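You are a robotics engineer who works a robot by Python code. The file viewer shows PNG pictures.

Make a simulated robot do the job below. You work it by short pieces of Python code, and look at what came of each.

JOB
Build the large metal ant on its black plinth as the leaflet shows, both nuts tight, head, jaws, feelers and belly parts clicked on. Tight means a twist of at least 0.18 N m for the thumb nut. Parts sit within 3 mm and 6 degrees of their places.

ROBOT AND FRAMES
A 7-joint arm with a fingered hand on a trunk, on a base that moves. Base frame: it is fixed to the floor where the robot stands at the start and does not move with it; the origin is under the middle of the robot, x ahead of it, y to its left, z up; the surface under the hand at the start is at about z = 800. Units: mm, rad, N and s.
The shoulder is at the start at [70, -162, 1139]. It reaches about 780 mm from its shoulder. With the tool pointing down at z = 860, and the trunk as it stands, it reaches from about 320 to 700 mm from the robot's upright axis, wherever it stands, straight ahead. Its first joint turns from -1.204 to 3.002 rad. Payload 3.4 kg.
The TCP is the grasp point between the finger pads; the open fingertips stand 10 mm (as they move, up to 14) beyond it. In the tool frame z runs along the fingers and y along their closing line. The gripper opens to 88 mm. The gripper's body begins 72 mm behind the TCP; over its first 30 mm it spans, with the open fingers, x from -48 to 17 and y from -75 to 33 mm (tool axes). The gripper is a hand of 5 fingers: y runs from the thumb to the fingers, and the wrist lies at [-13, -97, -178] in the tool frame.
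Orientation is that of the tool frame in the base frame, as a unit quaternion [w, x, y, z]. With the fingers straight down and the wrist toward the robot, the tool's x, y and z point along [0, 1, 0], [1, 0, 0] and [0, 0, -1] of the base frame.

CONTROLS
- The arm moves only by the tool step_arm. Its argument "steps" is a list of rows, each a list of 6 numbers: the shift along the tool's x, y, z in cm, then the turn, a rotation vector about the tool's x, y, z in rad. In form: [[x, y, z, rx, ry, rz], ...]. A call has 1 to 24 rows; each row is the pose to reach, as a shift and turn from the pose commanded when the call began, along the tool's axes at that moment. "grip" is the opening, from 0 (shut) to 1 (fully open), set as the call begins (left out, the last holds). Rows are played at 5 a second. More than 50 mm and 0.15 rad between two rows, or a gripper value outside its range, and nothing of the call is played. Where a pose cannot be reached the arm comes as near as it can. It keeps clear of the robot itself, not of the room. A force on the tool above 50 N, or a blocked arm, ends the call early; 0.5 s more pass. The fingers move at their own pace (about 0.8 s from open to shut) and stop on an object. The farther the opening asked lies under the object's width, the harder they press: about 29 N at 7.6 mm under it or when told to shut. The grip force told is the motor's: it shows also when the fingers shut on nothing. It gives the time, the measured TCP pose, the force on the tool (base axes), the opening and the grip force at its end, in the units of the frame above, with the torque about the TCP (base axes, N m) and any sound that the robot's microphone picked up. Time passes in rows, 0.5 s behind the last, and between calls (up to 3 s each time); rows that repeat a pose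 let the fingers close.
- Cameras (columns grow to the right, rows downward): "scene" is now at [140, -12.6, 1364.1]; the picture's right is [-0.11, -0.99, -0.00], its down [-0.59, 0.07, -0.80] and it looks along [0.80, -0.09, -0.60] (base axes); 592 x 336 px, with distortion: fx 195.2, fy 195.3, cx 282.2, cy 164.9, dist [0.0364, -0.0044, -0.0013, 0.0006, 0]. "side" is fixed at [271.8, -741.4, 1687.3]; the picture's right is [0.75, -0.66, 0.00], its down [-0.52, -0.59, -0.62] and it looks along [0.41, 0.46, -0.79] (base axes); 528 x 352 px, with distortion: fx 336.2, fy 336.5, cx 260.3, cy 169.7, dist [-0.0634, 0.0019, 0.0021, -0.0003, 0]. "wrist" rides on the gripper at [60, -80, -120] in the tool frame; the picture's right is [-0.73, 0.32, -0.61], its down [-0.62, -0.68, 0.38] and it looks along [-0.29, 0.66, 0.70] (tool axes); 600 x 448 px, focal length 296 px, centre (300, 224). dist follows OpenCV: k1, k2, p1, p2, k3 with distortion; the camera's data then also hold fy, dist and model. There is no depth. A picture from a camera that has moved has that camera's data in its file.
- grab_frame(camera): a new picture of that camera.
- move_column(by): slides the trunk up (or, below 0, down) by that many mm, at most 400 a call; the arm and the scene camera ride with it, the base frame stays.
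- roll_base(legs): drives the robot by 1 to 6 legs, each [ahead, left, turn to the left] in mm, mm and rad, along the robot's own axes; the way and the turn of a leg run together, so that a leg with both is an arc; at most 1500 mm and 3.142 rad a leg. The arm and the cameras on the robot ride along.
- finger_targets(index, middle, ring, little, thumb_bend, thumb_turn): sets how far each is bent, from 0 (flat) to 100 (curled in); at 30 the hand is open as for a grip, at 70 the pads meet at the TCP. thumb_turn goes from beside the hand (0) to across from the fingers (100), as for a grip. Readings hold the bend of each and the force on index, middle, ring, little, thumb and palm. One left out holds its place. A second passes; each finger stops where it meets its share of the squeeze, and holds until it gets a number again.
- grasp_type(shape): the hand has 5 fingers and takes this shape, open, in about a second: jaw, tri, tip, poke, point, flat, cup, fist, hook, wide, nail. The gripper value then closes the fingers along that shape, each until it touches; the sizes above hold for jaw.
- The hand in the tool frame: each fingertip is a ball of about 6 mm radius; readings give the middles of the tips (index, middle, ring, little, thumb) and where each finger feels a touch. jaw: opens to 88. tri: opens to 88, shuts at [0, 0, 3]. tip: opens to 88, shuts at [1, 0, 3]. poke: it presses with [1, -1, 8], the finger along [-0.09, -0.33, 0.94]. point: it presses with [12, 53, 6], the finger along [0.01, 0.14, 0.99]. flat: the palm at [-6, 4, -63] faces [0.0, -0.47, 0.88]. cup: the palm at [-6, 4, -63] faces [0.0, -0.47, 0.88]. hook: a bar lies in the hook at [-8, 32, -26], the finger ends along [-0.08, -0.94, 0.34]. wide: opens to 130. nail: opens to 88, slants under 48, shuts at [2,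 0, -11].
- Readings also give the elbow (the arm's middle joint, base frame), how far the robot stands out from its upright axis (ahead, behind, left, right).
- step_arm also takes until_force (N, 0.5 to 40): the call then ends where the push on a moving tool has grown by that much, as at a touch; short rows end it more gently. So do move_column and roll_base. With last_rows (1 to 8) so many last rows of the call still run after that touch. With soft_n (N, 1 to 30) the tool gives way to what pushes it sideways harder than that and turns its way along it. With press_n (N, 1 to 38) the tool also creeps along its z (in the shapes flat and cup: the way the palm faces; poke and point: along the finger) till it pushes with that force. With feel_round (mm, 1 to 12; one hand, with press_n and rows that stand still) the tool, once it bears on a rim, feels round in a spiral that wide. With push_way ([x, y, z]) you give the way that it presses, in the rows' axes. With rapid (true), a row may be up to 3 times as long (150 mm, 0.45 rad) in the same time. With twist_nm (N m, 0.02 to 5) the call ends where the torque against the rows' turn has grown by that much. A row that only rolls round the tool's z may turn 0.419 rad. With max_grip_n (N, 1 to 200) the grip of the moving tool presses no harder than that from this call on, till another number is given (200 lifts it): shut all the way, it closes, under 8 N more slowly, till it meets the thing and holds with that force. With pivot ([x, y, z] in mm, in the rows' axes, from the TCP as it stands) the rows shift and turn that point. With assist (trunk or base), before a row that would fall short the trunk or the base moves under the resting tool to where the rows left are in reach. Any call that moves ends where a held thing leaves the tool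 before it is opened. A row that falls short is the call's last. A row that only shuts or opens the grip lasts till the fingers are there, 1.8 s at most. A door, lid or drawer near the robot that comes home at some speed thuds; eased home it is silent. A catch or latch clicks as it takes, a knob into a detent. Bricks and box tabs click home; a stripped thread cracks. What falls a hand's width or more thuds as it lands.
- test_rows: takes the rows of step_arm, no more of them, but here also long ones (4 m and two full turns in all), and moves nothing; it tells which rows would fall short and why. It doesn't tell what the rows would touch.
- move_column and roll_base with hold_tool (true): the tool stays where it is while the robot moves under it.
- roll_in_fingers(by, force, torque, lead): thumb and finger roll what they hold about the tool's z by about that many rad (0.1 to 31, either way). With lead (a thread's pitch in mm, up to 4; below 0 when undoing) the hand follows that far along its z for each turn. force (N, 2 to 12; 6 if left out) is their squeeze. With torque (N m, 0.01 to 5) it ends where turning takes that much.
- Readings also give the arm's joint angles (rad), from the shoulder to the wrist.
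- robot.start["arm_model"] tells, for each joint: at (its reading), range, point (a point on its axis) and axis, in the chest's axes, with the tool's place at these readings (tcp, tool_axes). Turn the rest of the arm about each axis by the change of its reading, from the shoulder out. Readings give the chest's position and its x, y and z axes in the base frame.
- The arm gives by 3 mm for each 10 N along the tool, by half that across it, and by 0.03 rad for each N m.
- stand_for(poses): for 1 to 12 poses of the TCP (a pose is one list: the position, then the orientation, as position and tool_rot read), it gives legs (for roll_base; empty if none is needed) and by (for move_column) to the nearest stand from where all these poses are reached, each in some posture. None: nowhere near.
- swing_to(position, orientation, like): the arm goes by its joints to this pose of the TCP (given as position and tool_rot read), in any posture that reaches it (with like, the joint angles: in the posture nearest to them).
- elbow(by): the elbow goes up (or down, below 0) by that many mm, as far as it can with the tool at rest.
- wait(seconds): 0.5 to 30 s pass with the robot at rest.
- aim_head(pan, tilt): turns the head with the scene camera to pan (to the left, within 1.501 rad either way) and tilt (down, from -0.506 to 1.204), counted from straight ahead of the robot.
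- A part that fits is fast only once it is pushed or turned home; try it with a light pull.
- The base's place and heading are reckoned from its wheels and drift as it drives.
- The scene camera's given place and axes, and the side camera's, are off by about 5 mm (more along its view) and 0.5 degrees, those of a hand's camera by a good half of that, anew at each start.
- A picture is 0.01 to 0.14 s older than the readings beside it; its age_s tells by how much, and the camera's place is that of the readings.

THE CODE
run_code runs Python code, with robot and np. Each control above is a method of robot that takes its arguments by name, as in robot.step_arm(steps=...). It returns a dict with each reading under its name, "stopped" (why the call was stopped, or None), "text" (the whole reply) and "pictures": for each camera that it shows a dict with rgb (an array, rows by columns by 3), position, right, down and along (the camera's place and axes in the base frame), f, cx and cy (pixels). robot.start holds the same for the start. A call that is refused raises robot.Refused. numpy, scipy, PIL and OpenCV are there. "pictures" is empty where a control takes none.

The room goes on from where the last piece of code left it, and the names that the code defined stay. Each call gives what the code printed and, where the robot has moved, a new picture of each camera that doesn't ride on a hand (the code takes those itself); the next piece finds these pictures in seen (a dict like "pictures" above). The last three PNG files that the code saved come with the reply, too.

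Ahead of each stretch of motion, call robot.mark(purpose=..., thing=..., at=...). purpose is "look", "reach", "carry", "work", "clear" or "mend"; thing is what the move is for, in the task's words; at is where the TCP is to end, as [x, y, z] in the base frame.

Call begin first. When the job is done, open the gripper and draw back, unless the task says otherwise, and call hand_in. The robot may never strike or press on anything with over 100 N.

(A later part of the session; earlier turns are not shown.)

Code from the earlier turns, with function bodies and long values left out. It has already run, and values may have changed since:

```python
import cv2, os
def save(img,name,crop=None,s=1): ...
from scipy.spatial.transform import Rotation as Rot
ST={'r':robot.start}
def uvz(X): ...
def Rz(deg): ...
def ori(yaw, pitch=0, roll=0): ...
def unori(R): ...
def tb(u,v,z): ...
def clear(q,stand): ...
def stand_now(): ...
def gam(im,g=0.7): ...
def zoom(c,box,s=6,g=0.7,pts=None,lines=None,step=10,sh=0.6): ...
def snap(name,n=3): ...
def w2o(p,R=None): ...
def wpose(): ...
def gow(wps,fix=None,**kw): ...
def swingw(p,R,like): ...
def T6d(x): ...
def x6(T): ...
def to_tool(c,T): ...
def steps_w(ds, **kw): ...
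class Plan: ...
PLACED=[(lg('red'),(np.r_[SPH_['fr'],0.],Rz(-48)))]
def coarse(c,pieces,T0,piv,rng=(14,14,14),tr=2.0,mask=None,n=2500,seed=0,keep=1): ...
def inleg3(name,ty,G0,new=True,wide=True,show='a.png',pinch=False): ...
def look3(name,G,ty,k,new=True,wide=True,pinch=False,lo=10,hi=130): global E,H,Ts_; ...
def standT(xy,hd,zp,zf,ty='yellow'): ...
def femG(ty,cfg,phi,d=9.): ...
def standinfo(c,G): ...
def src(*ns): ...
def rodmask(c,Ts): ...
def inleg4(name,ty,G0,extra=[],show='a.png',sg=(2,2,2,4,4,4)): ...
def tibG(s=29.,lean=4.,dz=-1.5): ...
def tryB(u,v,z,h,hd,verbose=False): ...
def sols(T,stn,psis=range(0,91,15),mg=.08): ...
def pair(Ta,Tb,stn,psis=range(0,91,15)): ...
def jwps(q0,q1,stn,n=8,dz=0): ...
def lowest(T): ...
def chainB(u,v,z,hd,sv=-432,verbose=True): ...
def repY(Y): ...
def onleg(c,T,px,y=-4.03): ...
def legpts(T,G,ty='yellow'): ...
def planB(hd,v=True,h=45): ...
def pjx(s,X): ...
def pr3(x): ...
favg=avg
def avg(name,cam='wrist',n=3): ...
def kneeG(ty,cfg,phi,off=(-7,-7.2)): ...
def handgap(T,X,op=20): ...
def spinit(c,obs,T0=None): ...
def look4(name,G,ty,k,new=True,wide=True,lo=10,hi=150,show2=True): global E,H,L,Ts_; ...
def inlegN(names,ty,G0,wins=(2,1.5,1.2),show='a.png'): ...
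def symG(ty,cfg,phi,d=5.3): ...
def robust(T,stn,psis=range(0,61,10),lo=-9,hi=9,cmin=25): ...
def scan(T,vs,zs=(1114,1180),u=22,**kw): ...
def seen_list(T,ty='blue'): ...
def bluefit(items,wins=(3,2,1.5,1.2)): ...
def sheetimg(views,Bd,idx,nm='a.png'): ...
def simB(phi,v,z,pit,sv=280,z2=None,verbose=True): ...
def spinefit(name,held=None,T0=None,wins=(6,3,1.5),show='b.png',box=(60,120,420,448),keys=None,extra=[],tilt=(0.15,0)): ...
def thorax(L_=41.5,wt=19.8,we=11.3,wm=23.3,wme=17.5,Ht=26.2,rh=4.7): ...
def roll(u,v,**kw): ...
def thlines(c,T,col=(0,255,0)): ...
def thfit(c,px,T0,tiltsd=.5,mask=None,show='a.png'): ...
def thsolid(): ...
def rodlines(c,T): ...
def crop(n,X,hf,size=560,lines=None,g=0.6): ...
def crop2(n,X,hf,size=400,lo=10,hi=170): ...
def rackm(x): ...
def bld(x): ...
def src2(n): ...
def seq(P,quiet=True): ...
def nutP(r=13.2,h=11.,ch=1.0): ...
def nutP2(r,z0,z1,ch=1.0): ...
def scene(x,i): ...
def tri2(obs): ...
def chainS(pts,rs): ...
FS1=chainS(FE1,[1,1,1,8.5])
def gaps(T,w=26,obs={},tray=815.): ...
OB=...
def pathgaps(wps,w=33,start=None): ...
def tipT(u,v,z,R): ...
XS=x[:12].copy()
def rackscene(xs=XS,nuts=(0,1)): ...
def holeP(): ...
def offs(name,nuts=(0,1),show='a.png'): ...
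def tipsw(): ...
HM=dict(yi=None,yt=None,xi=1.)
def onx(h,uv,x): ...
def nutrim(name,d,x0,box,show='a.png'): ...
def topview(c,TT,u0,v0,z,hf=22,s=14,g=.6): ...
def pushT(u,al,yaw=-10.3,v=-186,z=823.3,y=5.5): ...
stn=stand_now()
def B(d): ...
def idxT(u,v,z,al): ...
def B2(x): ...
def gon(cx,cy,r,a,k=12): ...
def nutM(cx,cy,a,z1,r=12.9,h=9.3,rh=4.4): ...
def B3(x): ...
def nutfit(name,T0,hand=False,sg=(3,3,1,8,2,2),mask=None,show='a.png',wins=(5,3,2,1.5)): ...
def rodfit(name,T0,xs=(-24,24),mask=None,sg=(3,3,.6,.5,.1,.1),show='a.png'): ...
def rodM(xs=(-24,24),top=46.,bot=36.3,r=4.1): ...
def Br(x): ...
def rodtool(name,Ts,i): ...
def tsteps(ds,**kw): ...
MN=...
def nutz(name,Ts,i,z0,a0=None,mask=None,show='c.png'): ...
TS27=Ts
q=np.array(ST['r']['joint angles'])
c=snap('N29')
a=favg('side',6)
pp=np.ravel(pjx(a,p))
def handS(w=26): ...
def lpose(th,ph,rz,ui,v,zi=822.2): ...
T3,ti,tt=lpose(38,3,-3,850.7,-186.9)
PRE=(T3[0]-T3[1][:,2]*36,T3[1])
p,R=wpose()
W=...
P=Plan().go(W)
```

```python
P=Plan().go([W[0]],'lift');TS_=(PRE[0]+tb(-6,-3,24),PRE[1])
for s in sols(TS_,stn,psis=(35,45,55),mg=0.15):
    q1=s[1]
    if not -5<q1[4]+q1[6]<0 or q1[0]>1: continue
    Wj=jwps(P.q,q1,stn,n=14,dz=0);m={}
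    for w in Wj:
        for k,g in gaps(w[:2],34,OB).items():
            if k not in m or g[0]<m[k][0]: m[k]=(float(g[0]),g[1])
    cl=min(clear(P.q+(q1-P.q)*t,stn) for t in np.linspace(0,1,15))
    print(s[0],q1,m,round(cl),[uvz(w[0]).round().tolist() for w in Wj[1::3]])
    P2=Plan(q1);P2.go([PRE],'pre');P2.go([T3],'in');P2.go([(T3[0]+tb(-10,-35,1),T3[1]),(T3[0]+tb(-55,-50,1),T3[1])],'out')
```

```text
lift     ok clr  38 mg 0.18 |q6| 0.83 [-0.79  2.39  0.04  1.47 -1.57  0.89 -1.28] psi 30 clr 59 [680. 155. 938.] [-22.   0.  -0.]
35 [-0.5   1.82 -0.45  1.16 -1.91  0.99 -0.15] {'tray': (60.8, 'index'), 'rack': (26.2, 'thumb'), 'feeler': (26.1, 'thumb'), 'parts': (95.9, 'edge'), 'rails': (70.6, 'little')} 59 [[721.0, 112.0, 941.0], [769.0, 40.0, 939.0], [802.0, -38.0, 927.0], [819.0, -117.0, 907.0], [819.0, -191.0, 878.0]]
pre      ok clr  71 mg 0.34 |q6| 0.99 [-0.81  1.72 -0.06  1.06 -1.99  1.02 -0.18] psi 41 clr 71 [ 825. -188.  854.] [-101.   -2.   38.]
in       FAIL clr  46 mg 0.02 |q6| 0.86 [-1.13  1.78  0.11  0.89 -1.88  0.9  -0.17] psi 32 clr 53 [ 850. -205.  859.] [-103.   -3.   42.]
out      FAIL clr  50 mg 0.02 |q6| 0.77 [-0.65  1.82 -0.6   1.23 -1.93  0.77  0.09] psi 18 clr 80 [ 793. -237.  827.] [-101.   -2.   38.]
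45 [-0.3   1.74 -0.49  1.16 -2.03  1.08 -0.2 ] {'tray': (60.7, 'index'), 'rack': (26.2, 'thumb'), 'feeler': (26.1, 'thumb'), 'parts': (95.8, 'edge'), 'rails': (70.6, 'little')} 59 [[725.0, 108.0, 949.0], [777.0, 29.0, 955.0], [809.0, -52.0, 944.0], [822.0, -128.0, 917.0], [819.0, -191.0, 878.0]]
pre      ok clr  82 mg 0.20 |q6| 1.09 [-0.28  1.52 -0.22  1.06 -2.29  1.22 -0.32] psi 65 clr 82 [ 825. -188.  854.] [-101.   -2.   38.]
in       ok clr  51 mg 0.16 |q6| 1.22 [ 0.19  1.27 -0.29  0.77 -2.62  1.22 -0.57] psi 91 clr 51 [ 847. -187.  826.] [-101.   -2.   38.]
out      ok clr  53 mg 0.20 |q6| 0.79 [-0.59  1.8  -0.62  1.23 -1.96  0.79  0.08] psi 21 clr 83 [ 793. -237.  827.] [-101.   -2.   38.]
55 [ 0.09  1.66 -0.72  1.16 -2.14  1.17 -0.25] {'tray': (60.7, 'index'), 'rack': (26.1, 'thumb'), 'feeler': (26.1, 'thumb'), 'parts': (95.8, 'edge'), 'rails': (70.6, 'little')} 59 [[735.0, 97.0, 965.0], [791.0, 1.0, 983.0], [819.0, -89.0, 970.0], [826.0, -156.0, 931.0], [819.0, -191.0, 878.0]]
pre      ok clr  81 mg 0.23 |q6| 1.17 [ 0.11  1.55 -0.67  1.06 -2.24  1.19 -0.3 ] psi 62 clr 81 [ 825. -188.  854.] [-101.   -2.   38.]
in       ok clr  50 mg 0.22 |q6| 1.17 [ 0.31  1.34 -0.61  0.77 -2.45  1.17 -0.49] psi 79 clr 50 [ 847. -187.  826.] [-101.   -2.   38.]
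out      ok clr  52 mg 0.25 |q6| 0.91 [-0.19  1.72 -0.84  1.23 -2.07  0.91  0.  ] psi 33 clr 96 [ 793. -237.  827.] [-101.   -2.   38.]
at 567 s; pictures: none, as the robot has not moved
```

```python
robot.mark(purpose='clear',thing='first thumb nut',at=[float(a) for a in w2o(W[0][0])])
gow([W[0]],v=20,grip=0.39,max_grip_n=6)
robot.mark(purpose='reach',thing='second thumb nut',at=[float(a) for a in w2o(T3[0])])
swingw(*TS_,[0.09,1.66,-0.72,1.16,-2.14,1.17,-0.25])
gow([PRE],v=15)
c=snap('N30');XS[3:5]=(850.4,-186.9);d=offs('N30',nuts=(0,));print(tipsw()-d[:3],c['r']['fingertips'])
```

```text
t 568.7 F [0.2, 0.4, 0.2] T [0.0, 0.01, -0.02] w 32.7 ff 0.0 [0.0, 0.0, 0.0, 0.0, 0.0, 0.0] q [-0.766, 2.344, 0.072, 1.51, -1.632, 0.944, -1.25]
   world [694.37  23.59 936.7 ] [-22.22   0.29  -0.19] err [-2.5 -2.2 -1.1] psi 34 clear 55
t 571.3 F [0.5, 1.0, 0.1] T [0.01, 0.01, 0.01] w 32.8 ff 0.1 [0.0, 0.0, 0.0, 0.1, 0.1, 0.0] q [0.045, 1.702, -0.731, 1.189, -2.11, 1.154, -0.223]
   world [ 770.67 -339.5   878.5 ] [-101.5    -2.27   37.93] psi 52
t 572.5 F [0.0, -0.5, 0.2] T [-0.02, 0.0, -0.03] w 32.8 ff 0.1 [0.0, 0.0, 0.1, 0.0, 0.0, 0.0] q [0.063, 1.592, -0.665, 1.1, -2.204, 1.178, -0.265]
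   world [ 776.23 -337.76  854.1 ] [-101.6    -2.31   37.92] err [ 0.13  0.09 -0.31] psi 58 clear 84
solidfit n [1108] median 0.15 
  x [ 1.41 -0.04 -0.32 -0.16  0.21 -0.32] 
  sd [0.08 0.07 0.13 0.08 0.16 0.04]
[[ 825.57 -210.35  851.56]
 [ 825.86 -164.14  852.2 ]] [[0.3, 22.7, 2.7], [-7.4, -3.0, -41.1], [-21.0, -7.2, -46.2], [-31.1, -7.0, -52.2], [-0.8, -23.5, 3.4]]
at 572 s; pictures: scene, side, a.png
```

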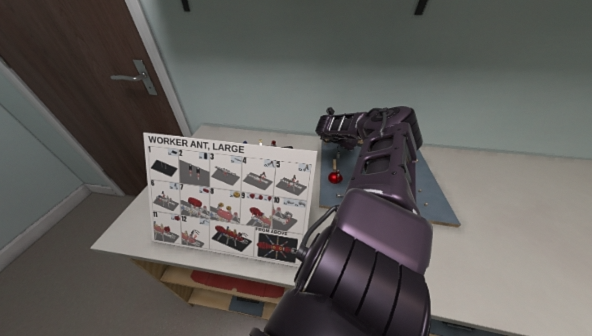

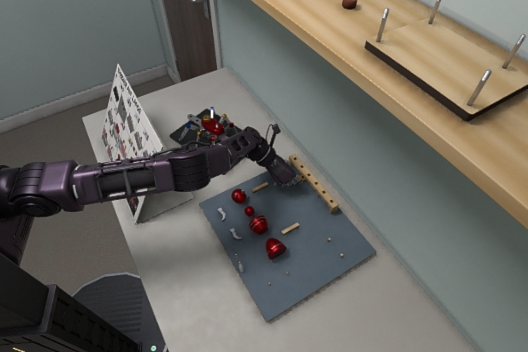

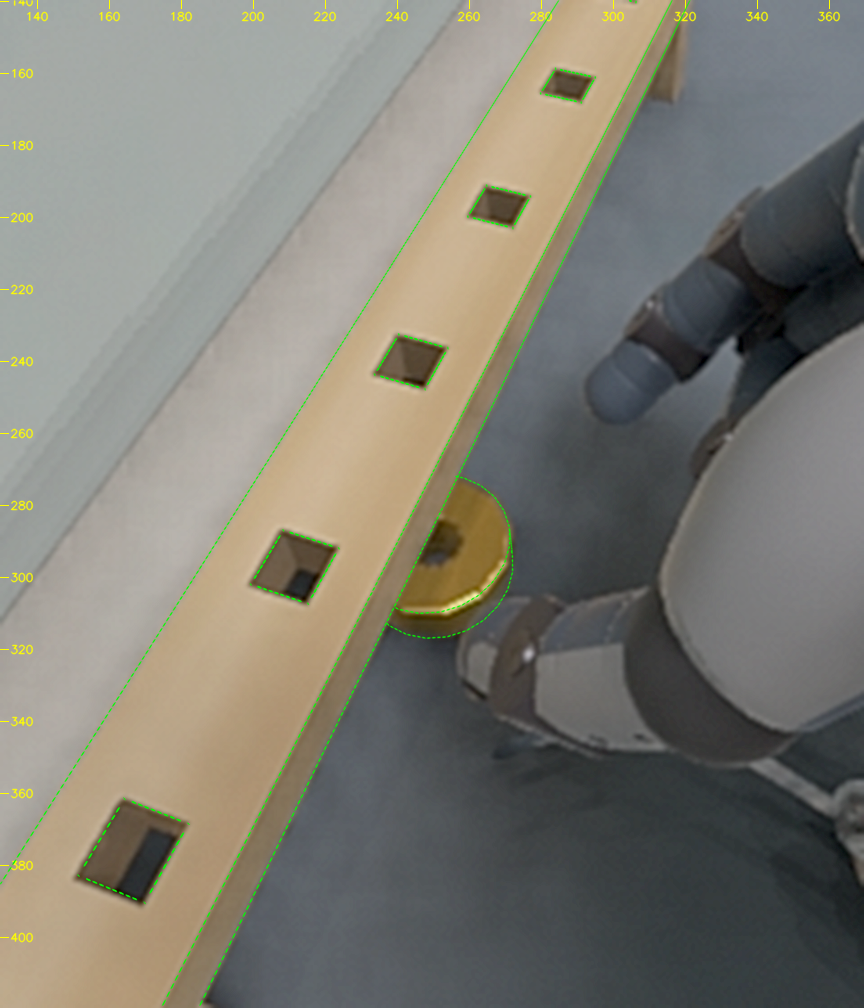

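```python
p,R=wpose();G_=T3[0]+tb(*d[:3])+tb(0,0,.2);D=G_-p;print(uvz(D))
ds=[D*f+tb(-a,0,-a) for f,a in ((.2,.2),(.45,.5),(.68,.7),(.86,.5),(1,0))]
r=steps_w(ds,until_force=4);print(r['stopped'])
c=snap('N31');d=offs('N31',nuts=(0,));print(tipsw()-d[:3])
```

```text
[ 23.5    0.71 -28.14]
t 574.6 F [0.6, 0.0, -0.2] T [0.0, -0.03, 0.02] w 32.8 ff 0.1 [0.0, 0.0, 0.1, 0.1, 0.0, 0.1] q [0.257, 1.377, -0.593, 0.82, -2.419, 1.171, -0.457]
   moved [ 22.71  -4.13 -27.3 ] world [ 798.94 -341.88  826.8 ] [-101.45   -2.42   38.27] clear 57
None
solidfit n [957] median 0.16 
  x [ 1.07 -0.47 -0.18 -0.13  0.62 -0.23] 
  sd [0.07 0.08 0.11 0.07 0.15 0.03]
[[ 849.07 -209.75  824.09]
 [ 849.25 -163.54  824.81]]
at 575 s; pictures: scene, side, a.png
```

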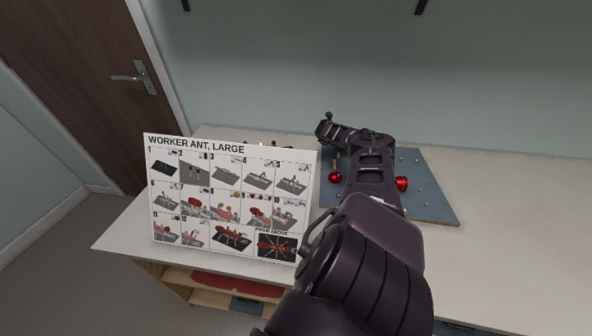

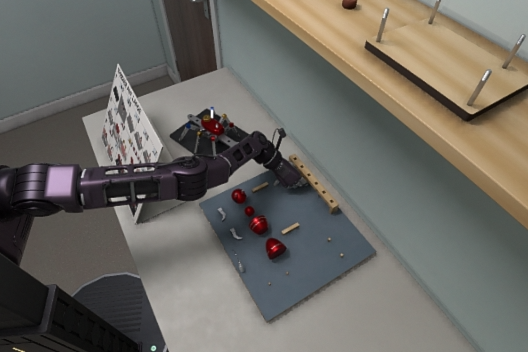

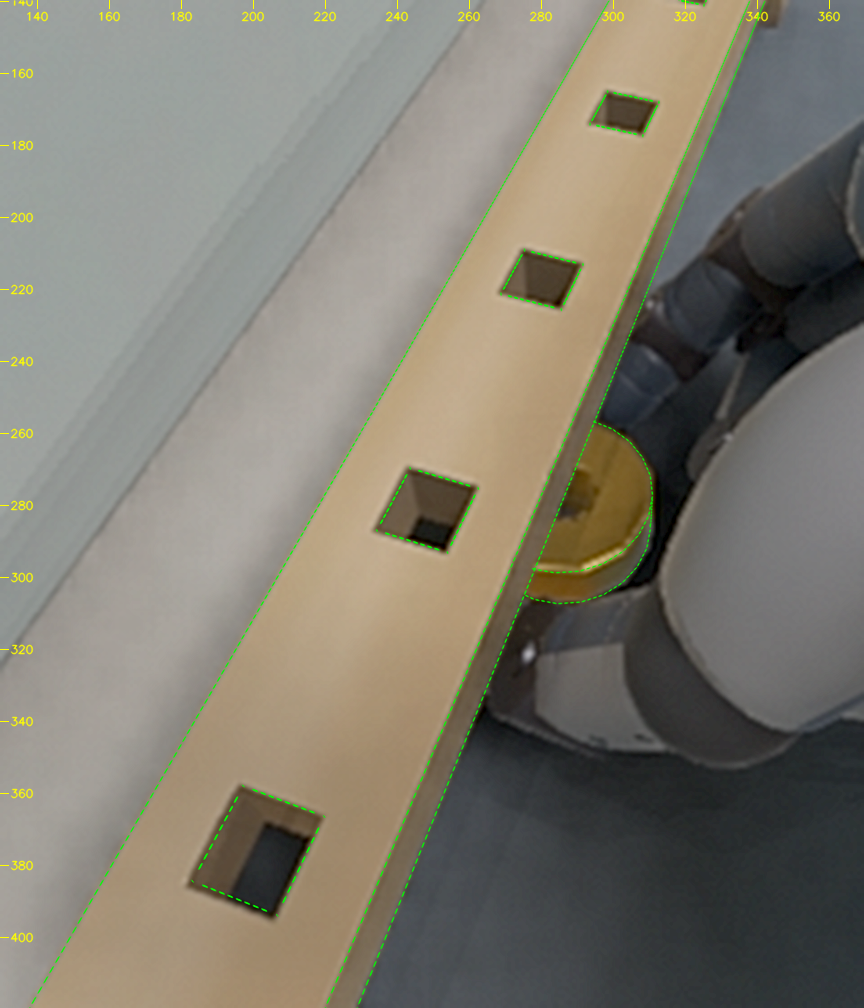

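```python
r=steps_w([tb(.3,-.2,-.5)]*5,grip=0.15,max_grip_n=6);print(r['finger forces'])
if min(r['finger forces'][0],r['finger forces'][4])>2.5:
    robot.mark(purpose='carry',thing='second thumb nut, out from under the rack',at=[float(a) for a in w2o(wpose()[0]+tb(-55,-52,0))])
    S_=[(-.7,-2,.5),(-2,-7,1),(-4,-15,1.2),(-8,-26,1.2),(-17,-38,1.2),(-31,-47,1.2),(-45,-51,1),(-53,-52,.6),(-55,-52,.3)]
    r=steps_w([tb(*s) for s in S_])
c=snap('N32');save(cv2.resize(gam(c['rgb'],0.7),None,fx=2.2,fy=2.2,interpolation=cv2.INTER_CUBIC),'b.png');print(tipsw())
```

```text
t 576.3 F [0.9, 0.2, 1.2] T [0.0, 0.03, -0.01] w 20.8 ff 5.9 [6.3, 0.0, 0.1, 0.1, 5.6, 0.0] q [0.262, 1.372, -0.593, 0.81, -2.424, 1.168, -0.463]
   > mean force: [0.36, -0.2, 1.0]
   > touch: [[-1.0, 10.5, 3.3], -, -, -, [1.5, -13.2, 1.8]]
   moved [-0.47 -1.01 -1.5 ] world [ 798.47 -342.9   825.3 ] [-101.45   -2.42   38.27] clear 56
[6.3, 0.0, 0.1, 0.1, 5.6, 0.0]
t 578.4 F [-0.5, 0.6, 0.3] T [-0.02, 0.02, -0.01] w 20.8 ff 6.2 [5.6, 0.0, 0.0, 0.0, 5.6, 0.0] q [-0.182, 1.747, -0.887, 1.257, -2.066, 0.885, 0.04]
   > touch: [[-0.4, 11.2, 3.2], -, -, -, [0.5, -12.7, 1.7]]
   moved [-63.76 -41.82   1.1 ] world [ 734.7  -384.72  826.4 ] [-101.53   -2.58   38.4 ] clear 98
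[[ 795.17 -256.33  823.51]
 [ 795.33 -224.49  825.48]]
at 578 s; pictures: scene, side, b.png
```

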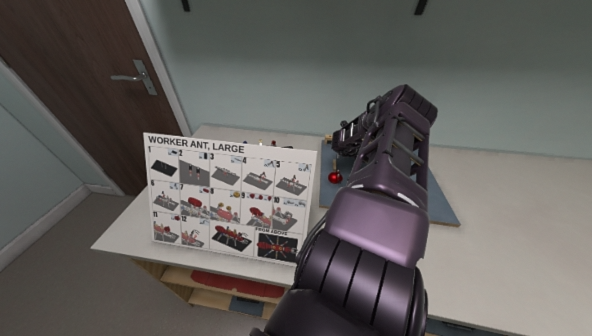

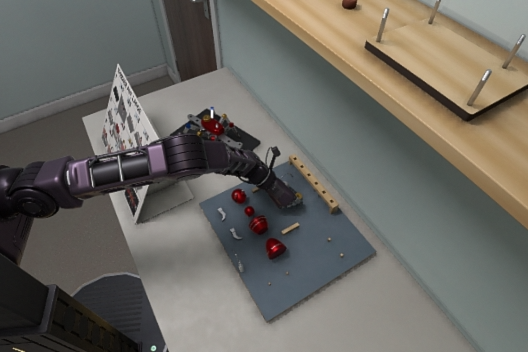

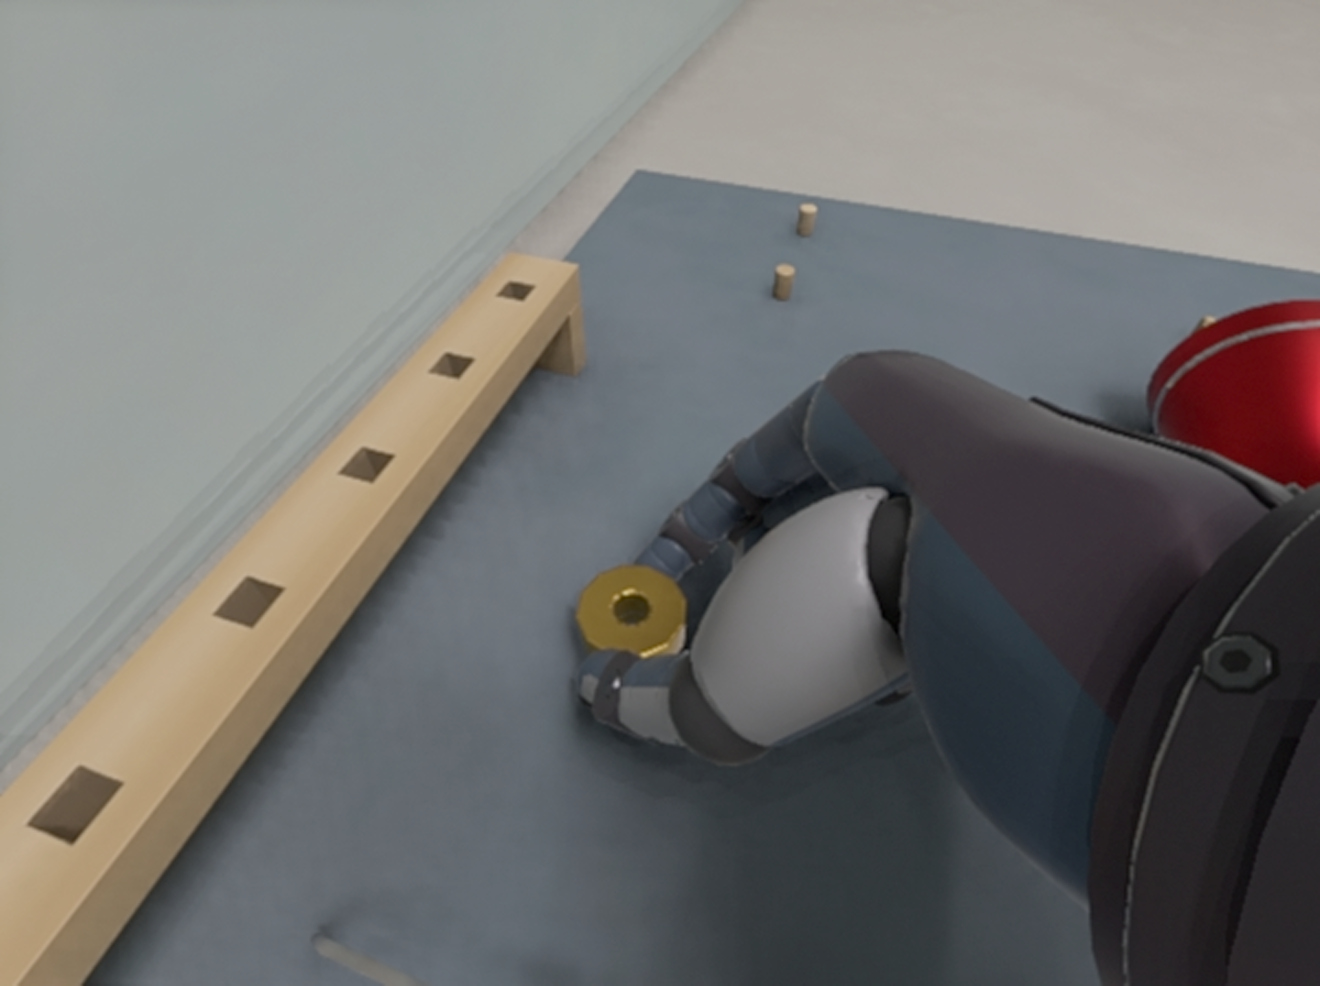

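```python
Tn=nutfit('N32',(tb(796,-240.5,827.5),Rz(-10.)),sg=(4,4,.7,12,1,1),mask=[np.array([[262,294],[330,290],[330,340],[262,340]],np.float32)]);print(uvz(Tn[0]),x6(Tn))
a=x6(Tn)[3];yw=a-30*round((a+40)/30);print('yaw',yw)
p,R=wpose();Rg=ori(yw);G_=np.r_[Tn[0][:2],827.6]-Rg@np.array([.5,-.3,0])
W=[(p+[0,0,10]-R[:,2]*3,R),(G_+tb(-2,0,22),ori(-75,0,20)),(G_+[0,0,18],Rg)]
print(pathgaps(W,38));Plan().go(W).go([(G_,Rg)])
robot.mark(purpose='reach',thing='second thumb nut, grip from above',at=[float(a) for a in w2o(G_)])
steps_w([[0,0,-.5]]*2,grip=0.43)
gow(W,v=20)
c=snap('N33');Tn=nutfit('N33',Tn,sg=(3,3,.5,8,.3,.3));Gt=to_tool(c,Tn);print(Gt[0],x6(Tn))
```

```text
solidfit n [93] median 0.25 
  x [ 737.05 -384.14  827.49    3.62    0.18    0.34] 
  sd [0.1  0.36 0.56 2.32 0.81 0.86]
[ 795.56 -240.62  827.49] [ 737.05 -384.14  827.49    3.62    0.18    0.34]
yaw -26.38310925347587
{'tray': (10.2, 'index'), 'rack': (19.5, 'index'), 'feeler': (28.1, 'thumb'), 'parts': (43.8, 'edge'), 'rails': (49.2, 'ring')}
go       ok clr  98 mg 0.53 |q6| 0.28 [ 0.14  1.83 -1.29  1.08 -1.26  0.31 -2.19] psi 24 clr 121 [ 796. -241.  846.] [-26.   0.  -0.]
go       ok clr 114 mg 0.74 |q6| 0.29 [ 0.12  1.78 -1.28  1.04 -1.28  0.29 -2.17] psi 24 clr 114 [ 796. -241.  828.] [-26.  -0.   0.]
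t 580.0 F [0.9, -0.5, 0.2] T [0.0, 0.03, 0.03] w 38.1 ff 0.2 [0.0, 0.1, 0.1, 0.0, 0.0, 0.0] q [-0.182, 1.747, -0.885, 1.255, -2.065, 0.885, 0.035]
   moved [ 0.1 -0.1  0. ] world [ 734.8  -384.82  826.4 ] [-101.46   -2.44   38.42] clear 98
t 583.5 F [0.6, 0.7, -0.2] T [0.01, -0.03, -0.03] w 38.1 ff 0.0 [0.1, 0.1, 0.0, 0.1, 0.0, 0.0] q [0.147, 1.843, -1.302, 1.094, -1.26, 0.305, -2.19]
   world [ 737.66 -383.05  845.9 ] [-26.13  -0.35   0.08] err [0.6  1.67 0.3 ] psi 24 clear 124
solidfit n [112] median 0.22 
  x [ 737.15 -382.58  827.57    3.72    0.18    0.28] 
  sd [0.18 0.27 0.45 1.31 0.29 0.29]
[ 0.17 -0.55 18.33] [ 737.15 -382.58  827.57    3.72    0.18    0.28]
at 584 s; pictures: scene, side, a.png
```

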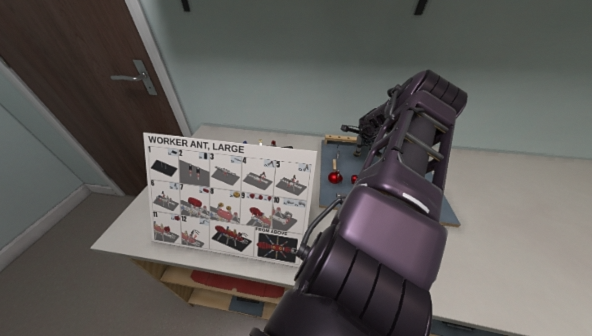

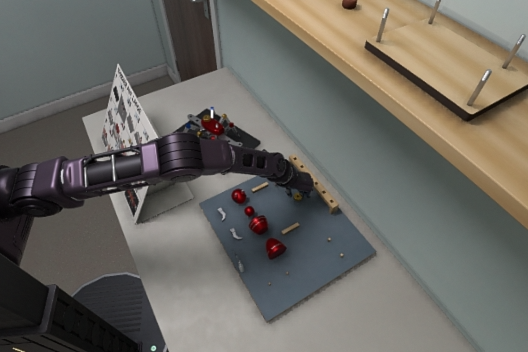

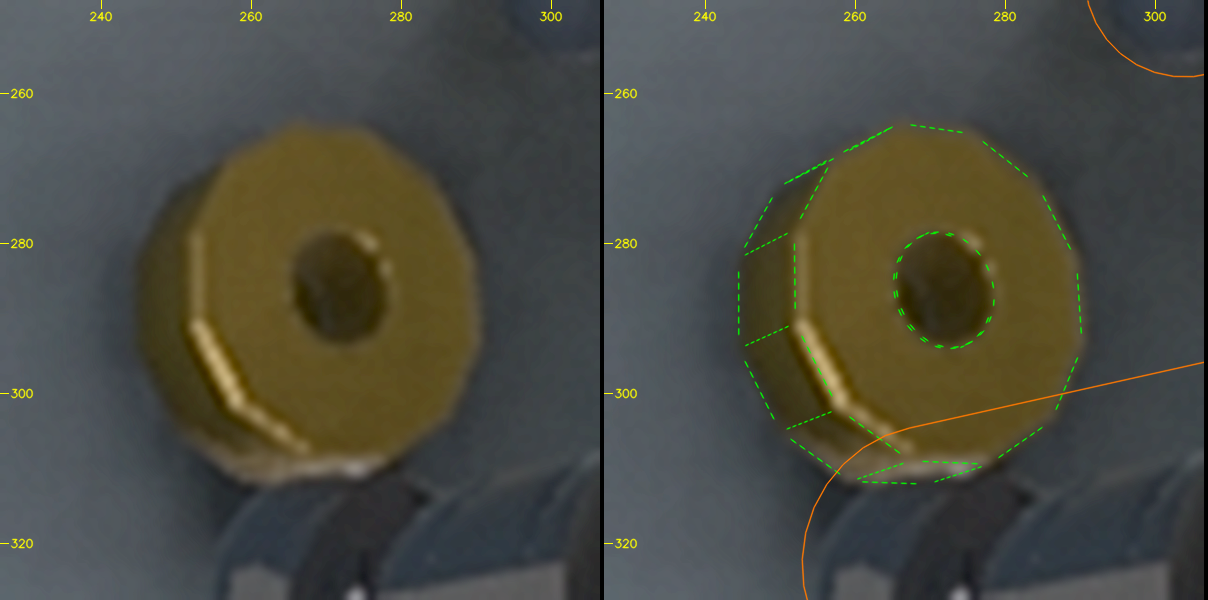

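```python
r=tsteps([(0,-.2,5),(-.1,-.3,12),(-.1,-.3,17),(-.1,-.3,18.4)])
r=tsteps([(0,0,0)]*5,grip=0.15,max_grip_n=8)
c=snap('N34');Gn=nutfit('N34',T6d(np.r_[0,-.3,-.3,73,0,180]),hand=True,sg=(2,2,.6,15,3,3),mask=MN,show='c.png');print(x6(Gn))
XF=tb(695.0,106.3,892.7);p,R=wpose()
for y2 in (12,20,28):
    W=[(p+[0,0,40],R),(tb(778,-170,912),ori(-18)),(XF+tb(22,-75,36),ori(y2-8)),(XF+[0,0,30],ori(y2))]
    P=Plan().go(W);P.go([(XF+[0,0,5],ori(y2))]);P.go([(XF+[0,0,5],ori(y2-42))])
```

```text
t 584.8 F [-1.0, 0.2, 0.3] T [0.03, -0.03, 0.02] w 38.1 ff 0.0 [0.0, 0.0, 0.0, 0.1, 0.0, 0.0] q [0.119, 1.796, -1.292, 1.065, -1.293, 0.283, -2.152]
   moved [ -0.6    0.08 -20.4 ] world [ 737.06 -382.96  825.5 ] [-26.29  -0.35   0.08] clear 116
t 586.4 F [0.0, -0.3, 0.9] T [0.02, -0.03, 0.02] w 21.7 ff 3.9 [3.2, 0.1, 0.1, 0.0, 3.4, 0.1] q [0.117, 1.796, -1.292, 1.065, -1.295, 0.281, -2.15]
   > mean force: [-0.06, -0.12, -0.17]
   > touch: [[2.8, 12.4, 2.4], -, -, -, [0.8, -13.6, 1.8]]
   moved [0.1 0.  0.1] world [ 737.16 -382.96  825.6 ] [-26.29  -0.35   0.08] clear 116
solidfit n [83] median 0.25 
  x [  1.06   0.06  -0.27  65.67  -0.57 178.11] 
  sd [0.24 0.37 0.52 1.54 1.79 1.17]
[  1.06   0.06  -0.27  65.67  -0.57 178.11]
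go       ok clr  69 mg 0.39 |q6| 0.29 [-0.5   2.17 -0.24  1.61 -1.79  0.47 -1.78] psi 36 clr 69 [695. 106. 923.] [12. -0.  0.]
go       ok clr  57 mg 0.40 |q6| 0.46 [-0.58  2.14 -0.2   1.6  -1.9   0.46 -1.68] psi 36 clr 57 [695. 106. 898.] [12. -0.  0.]
go       ok clr  50 mg 0.28 |q6| 0.47 [-0.82  2.29  0.    1.48 -1.64  0.9  -1.15] psi 31 clr 51 [695. 106. 898.] [-30.  -0.   0.]
go       ok clr  72 mg 0.45 |q6| 0.29 [-0.45  2.11 -0.24  1.59 -1.72  0.43 -2.03] psi 40 clr 72 [695. 106. 923.] [20.  0.  0.]
go       ok clr  60 mg 0.46 |q6| 0.41 [-0.53  2.08 -0.2   1.58 -1.83  0.41 -1.93] psi 40 clr 60 [695. 106. 898.] [20. -0.  0.]
go       ok clr  50 mg 0.35 |q6| 0.42 [-0.77  2.22  0.02  1.53 -1.77  0.87 -1.23] psi 36 clr 50 [695. 106. 898.] [-22.   0.   0.]
go       ok clr  72 mg 0.48 |q6| 0.29 [-0.38  2.   -0.2   1.56 -1.62  0.46 -2.35] psi 49 clr 72 [695. 106. 923.] [28.  0.  0.]
go       ok clr  60 mg 0.57 |q6| 0.41 [-0.47  1.98 -0.16  1.55 -1.7   0.41 -2.27] psi 47 clr 60 [695. 106. 898.] [28. -0.  0.]
go       ok clr  49 mg 0.43 |q6| 0.42 [-0.72  2.13  0.04  1.57 -1.88  0.86 -1.33] psi 42 clr 49 [695. 106. 898.] [-14.   0.   0.]
at 586 s; pictures: scene, side, c.png
```

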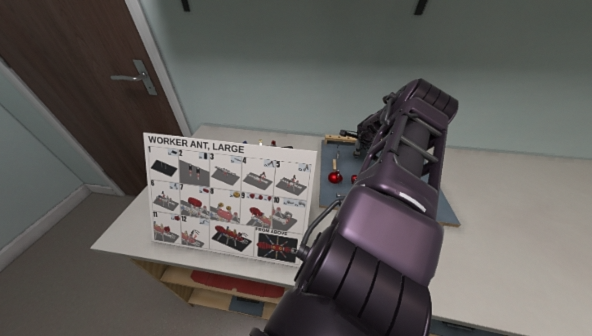

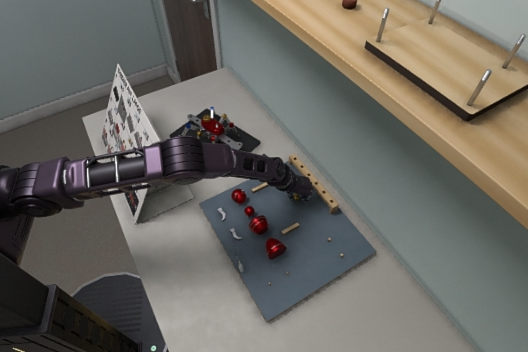

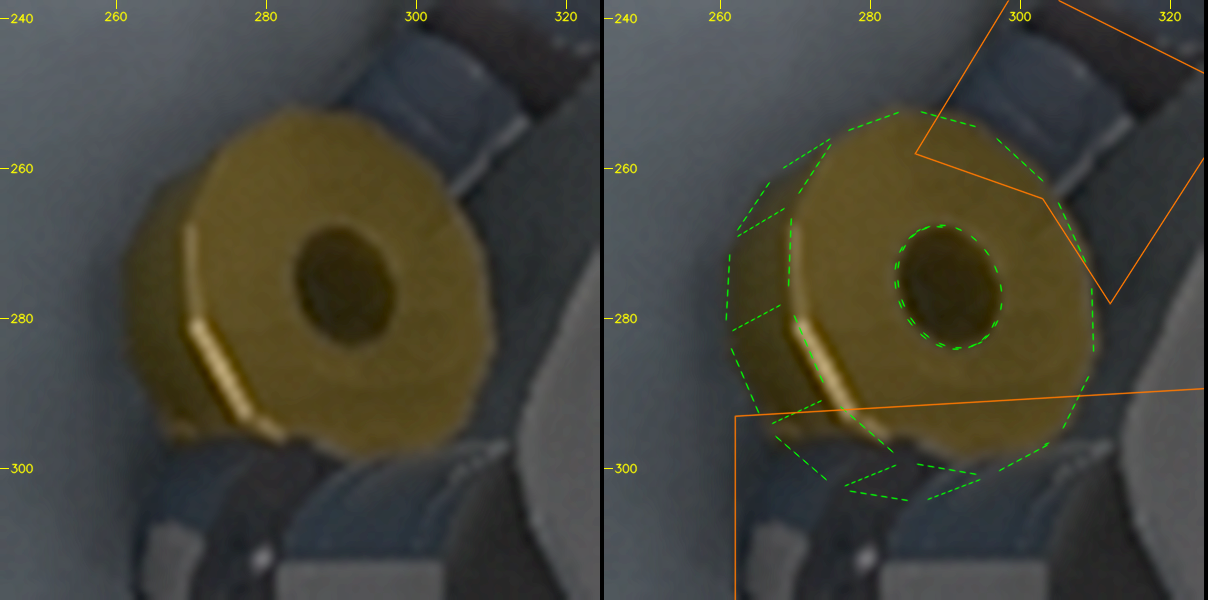

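```python
y2=22;Rn=ori(y2);off=Rn@np.array([1.0,0,0])
W=[(p+[0,0,6],R),(p+[0,0,40],R),(tb(778,-170,912),ori(-18)),(XF+tb(22,-75,38),ori(y2-8)),(XF+[0,0,31]-off,Rn)]
robot.mark(purpose='carry',thing='second thumb nut',at=[float(a) for a in w2o(XF+[0,0,9])])
gow(W,v=35,grip=0.1)
c=snap('N35');Ts=spinefit('N35',T0=TS27,box=(60,150,380,448));print(rodtool('N35',Ts,0))
Gn=nutfit('N35',Gn,hand=True,sg=(2,2,.5,15,3,3),mask=MN,show='c.png');print(x6(Gn))
```

```text
t 590.1 F [0.0, 0.1, 0.3] T [-0.03, 0.0, 0.03] w 21.2 ff 3.8 [2.9, 0.1, 0.0, 0.1, 2.7, 0.0] q [-0.443, 2.135, -0.284, 1.599, -1.686, 0.377, -2.059]
   > touch: [[2.0, 12.8, 4.1], -, -, -, [2.4, -12.9, 1.8]]
   world [703.6  -24.99 923.2 ] [21.65 -0.09 -0.07] err [ 0.59  0.51 -0.5 ] psi 38 clear 75
edgefit n 478 median 0.16 x [698.96  -2.62 845.69 -81.94] sd [0.07 0.06 0.15 0.03]
[-0.15 -2.16 31.81]
solidfit n [86] median 0.27 
  x [  2.04  -0.46  -0.31  60.03   0.05 179.56] 
  sd [0.22 0.33 0.46 2.52 1.56 1.04]
[  2.04  -0.46  -0.31  60.03   0.05 179.56]
at 590 s; pictures: scene, side, b.png, a.png, c.png
```

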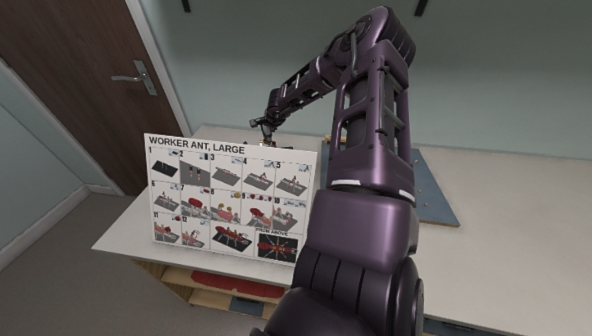

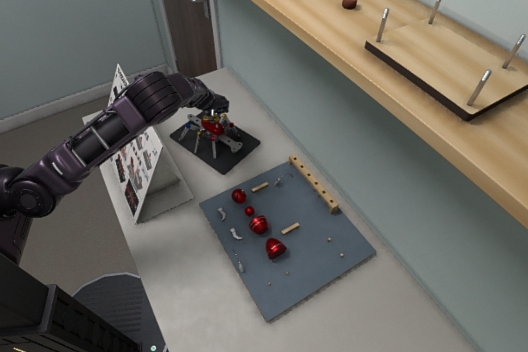

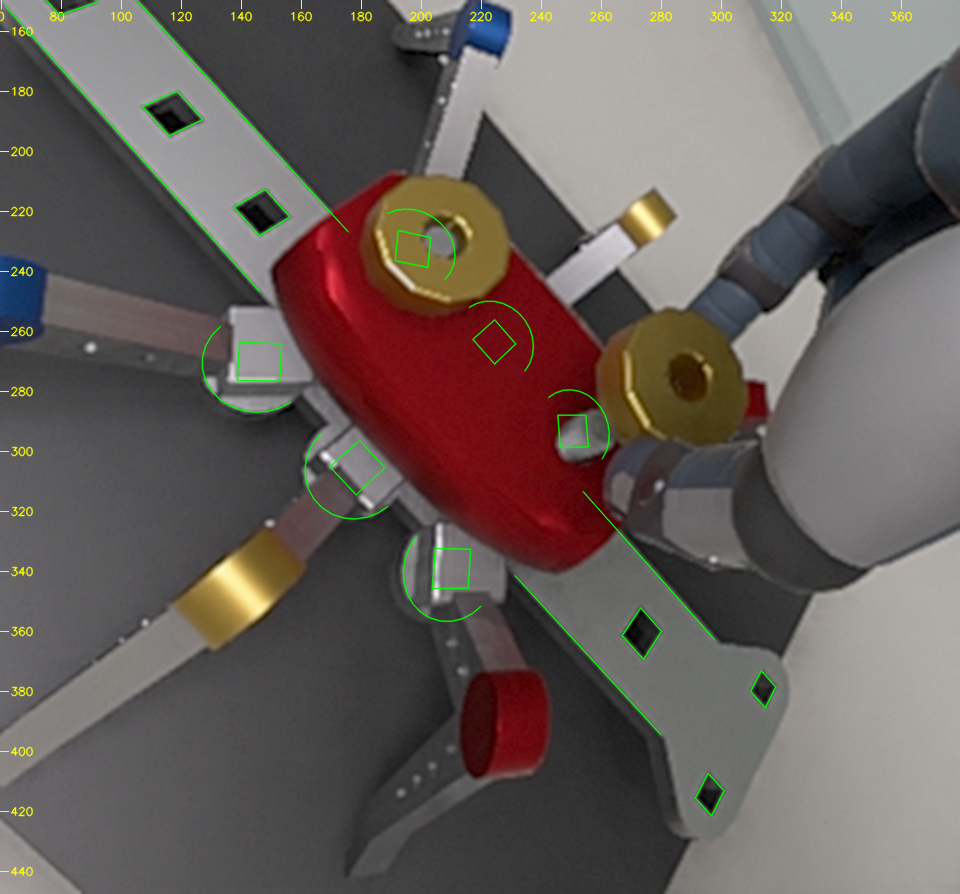

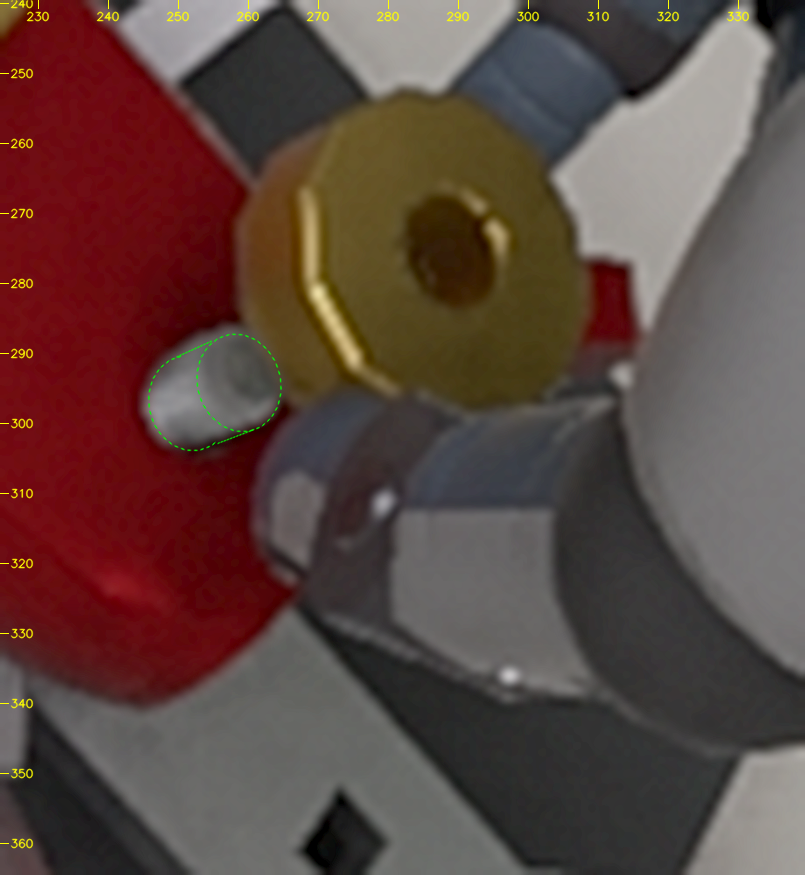

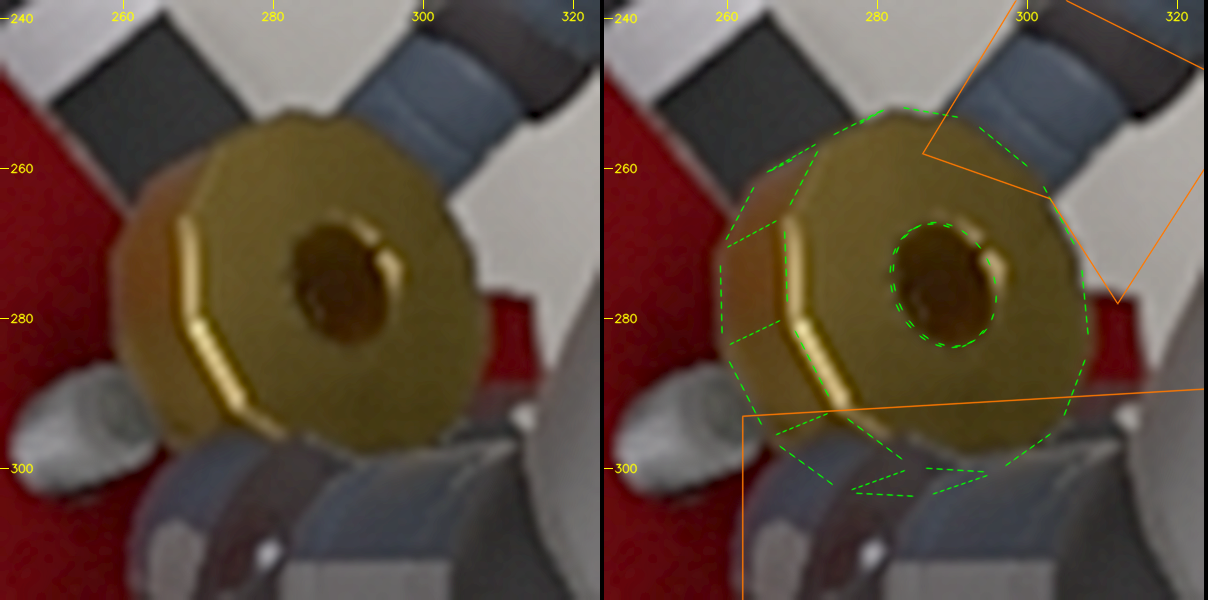

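```python
tsteps([(-1.3,-.9,6),(-2.1,-1.45,14),(-2.1,-1.45,17.7)])
c=snap('N36');Ts=spinefit('N36',T0=Ts,show=None);print(rodtool('N36',Ts,0))
Gn=nutfit('N36',Gn,hand=True,sg=(2,2,.5,15,3,3),mask=MN,show='c.png');print(x6(Gn))
```

```text
t 591.1 F [-0.2, -0.4, 0.1] T [-0.01, 0.0, 0.0] w 21.2 ff 3.3 [2.9, 0.0, 0.0, 0.1, 2.8, 0.0] q [-0.49, 2.107, -0.264, 1.592, -1.778, 0.361, -1.981]
   > touch: [[2.3, 11.8, 3.8], -, -, -, [2.2, -12.9, 2.0]]
   moved [  1.44  -1.66 -15.7 ] world [705.05 -26.66 907.5 ] [21.65 -0.09 -0.07] clear 67
edgefit n 422 median 0.15 x [700.21  -2.13 847.8  -81.91] sd [0.07 0.07 0.13 0.03]
[ 1.9  -1.57 13.99]
solidfit n [86] median 0.22 
  x [  2.08  -0.5   -0.39  60.89   0.27 179.72] 
  sd [0.21 0.33 0.46 1.83 1.51 0.99]
[  2.08  -0.5   -0.39  60.89   0.27 179.72]
at 591 s; pictures: scene, side, a.png, c.png
```

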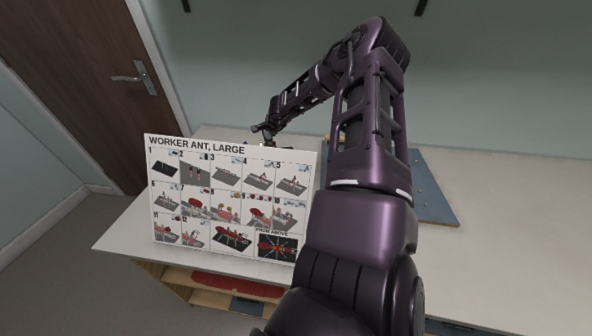

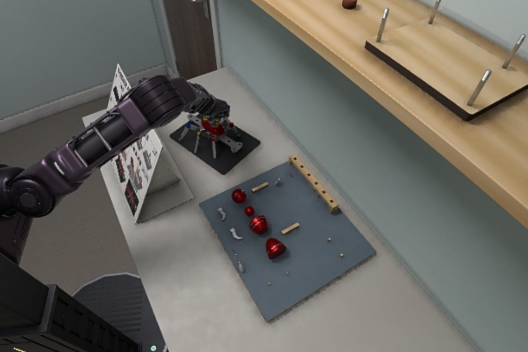

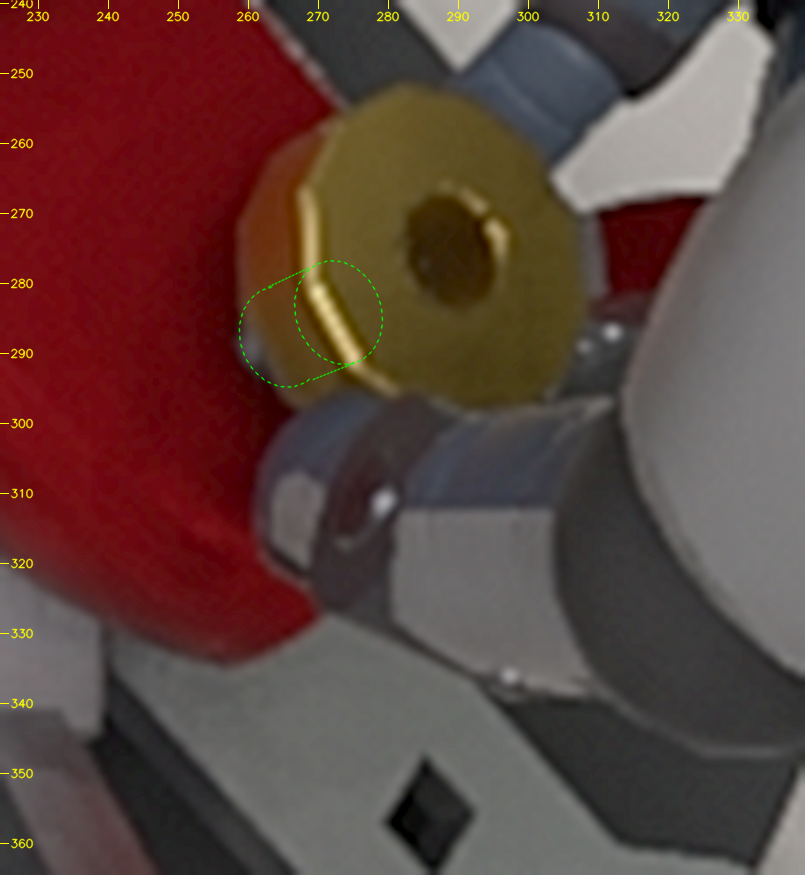

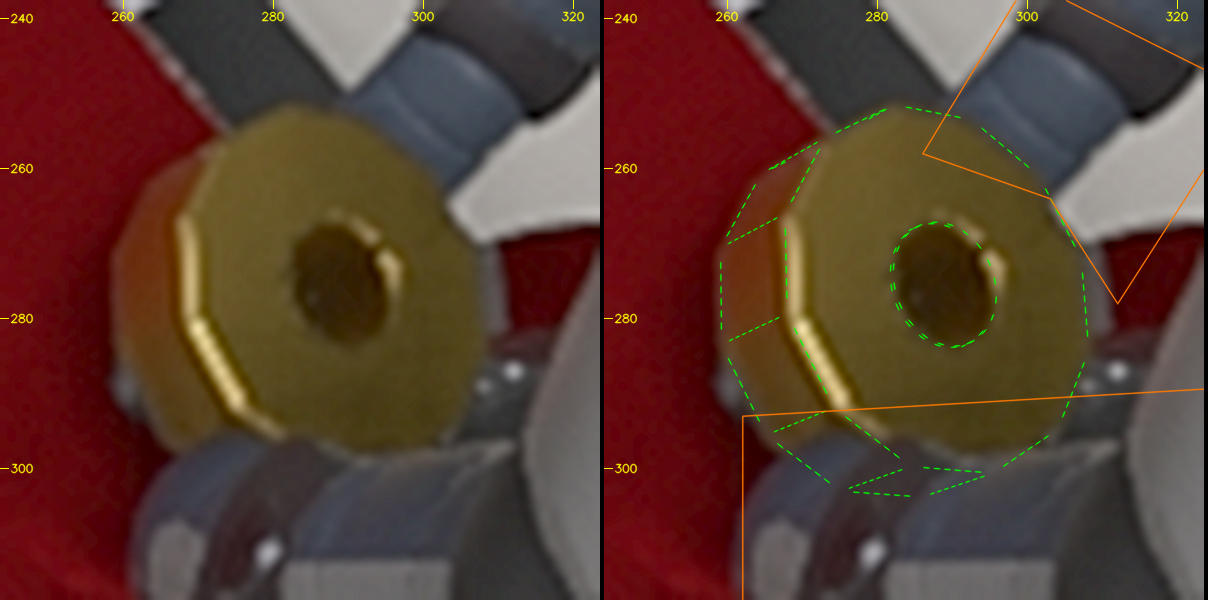

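```python
r=tsteps([(.1,-.9,.4),(.1,-.9,1.8),(.1,-.9,3.2),(.1,-.9,4.6),(.1,-.9,6.2)],until_force=3.5)
c=snap('N37');Ts=spinefit('N37',T0=Ts,show=None);print(rodtool('N37',Ts,0))
Gn=nutfit('N37',Gn,hand=True,sg=(2,2,1,8,4,4),mask=MN,show='c.png');print(x6(Gn));x=nutz('N37',Ts,0,55,a0=0,mask=MN,show='b.png')
```

```text
t 593.0 F [0.1, -0.1, -0.7] T [-0.01, 0.02, -0.02] w 12.6 ff 4.8 [0.0, 0.0, 0.1, 0.0, 0.2, 0.0] q [-0.503, 2.094, -0.255, 1.597, -1.824, 0.365, -1.946]
   > stopped in row 5: the held thing left the tool; the commanded pose is now the measured one
   moved [-2.41  0.44 -6.2 ] world [702.63 -26.22 901.3 ] [21.65 -0.09 -0.07] clear 63
edgefit n 473 median 0.14 x [699.09  -1.53 847.49 -81.88] sd [0.07 0.06 0.13 0.03]
[ 1.57 -0.31  8.1 ]
solidfit n [62] median 0.59 
  x [  2.29   0.1   -0.63  57.52   0.16 178.48] 
  sd [0.4  0.58 0.83 1.46 2.33 2.13]
[  2.29   0.1   -0.63  57.52   0.16 178.48]
  nutz [-0.05  0.02  2.43 56.12]
at 593 s; pictures: scene, side, a.png, c.png, b.png
```

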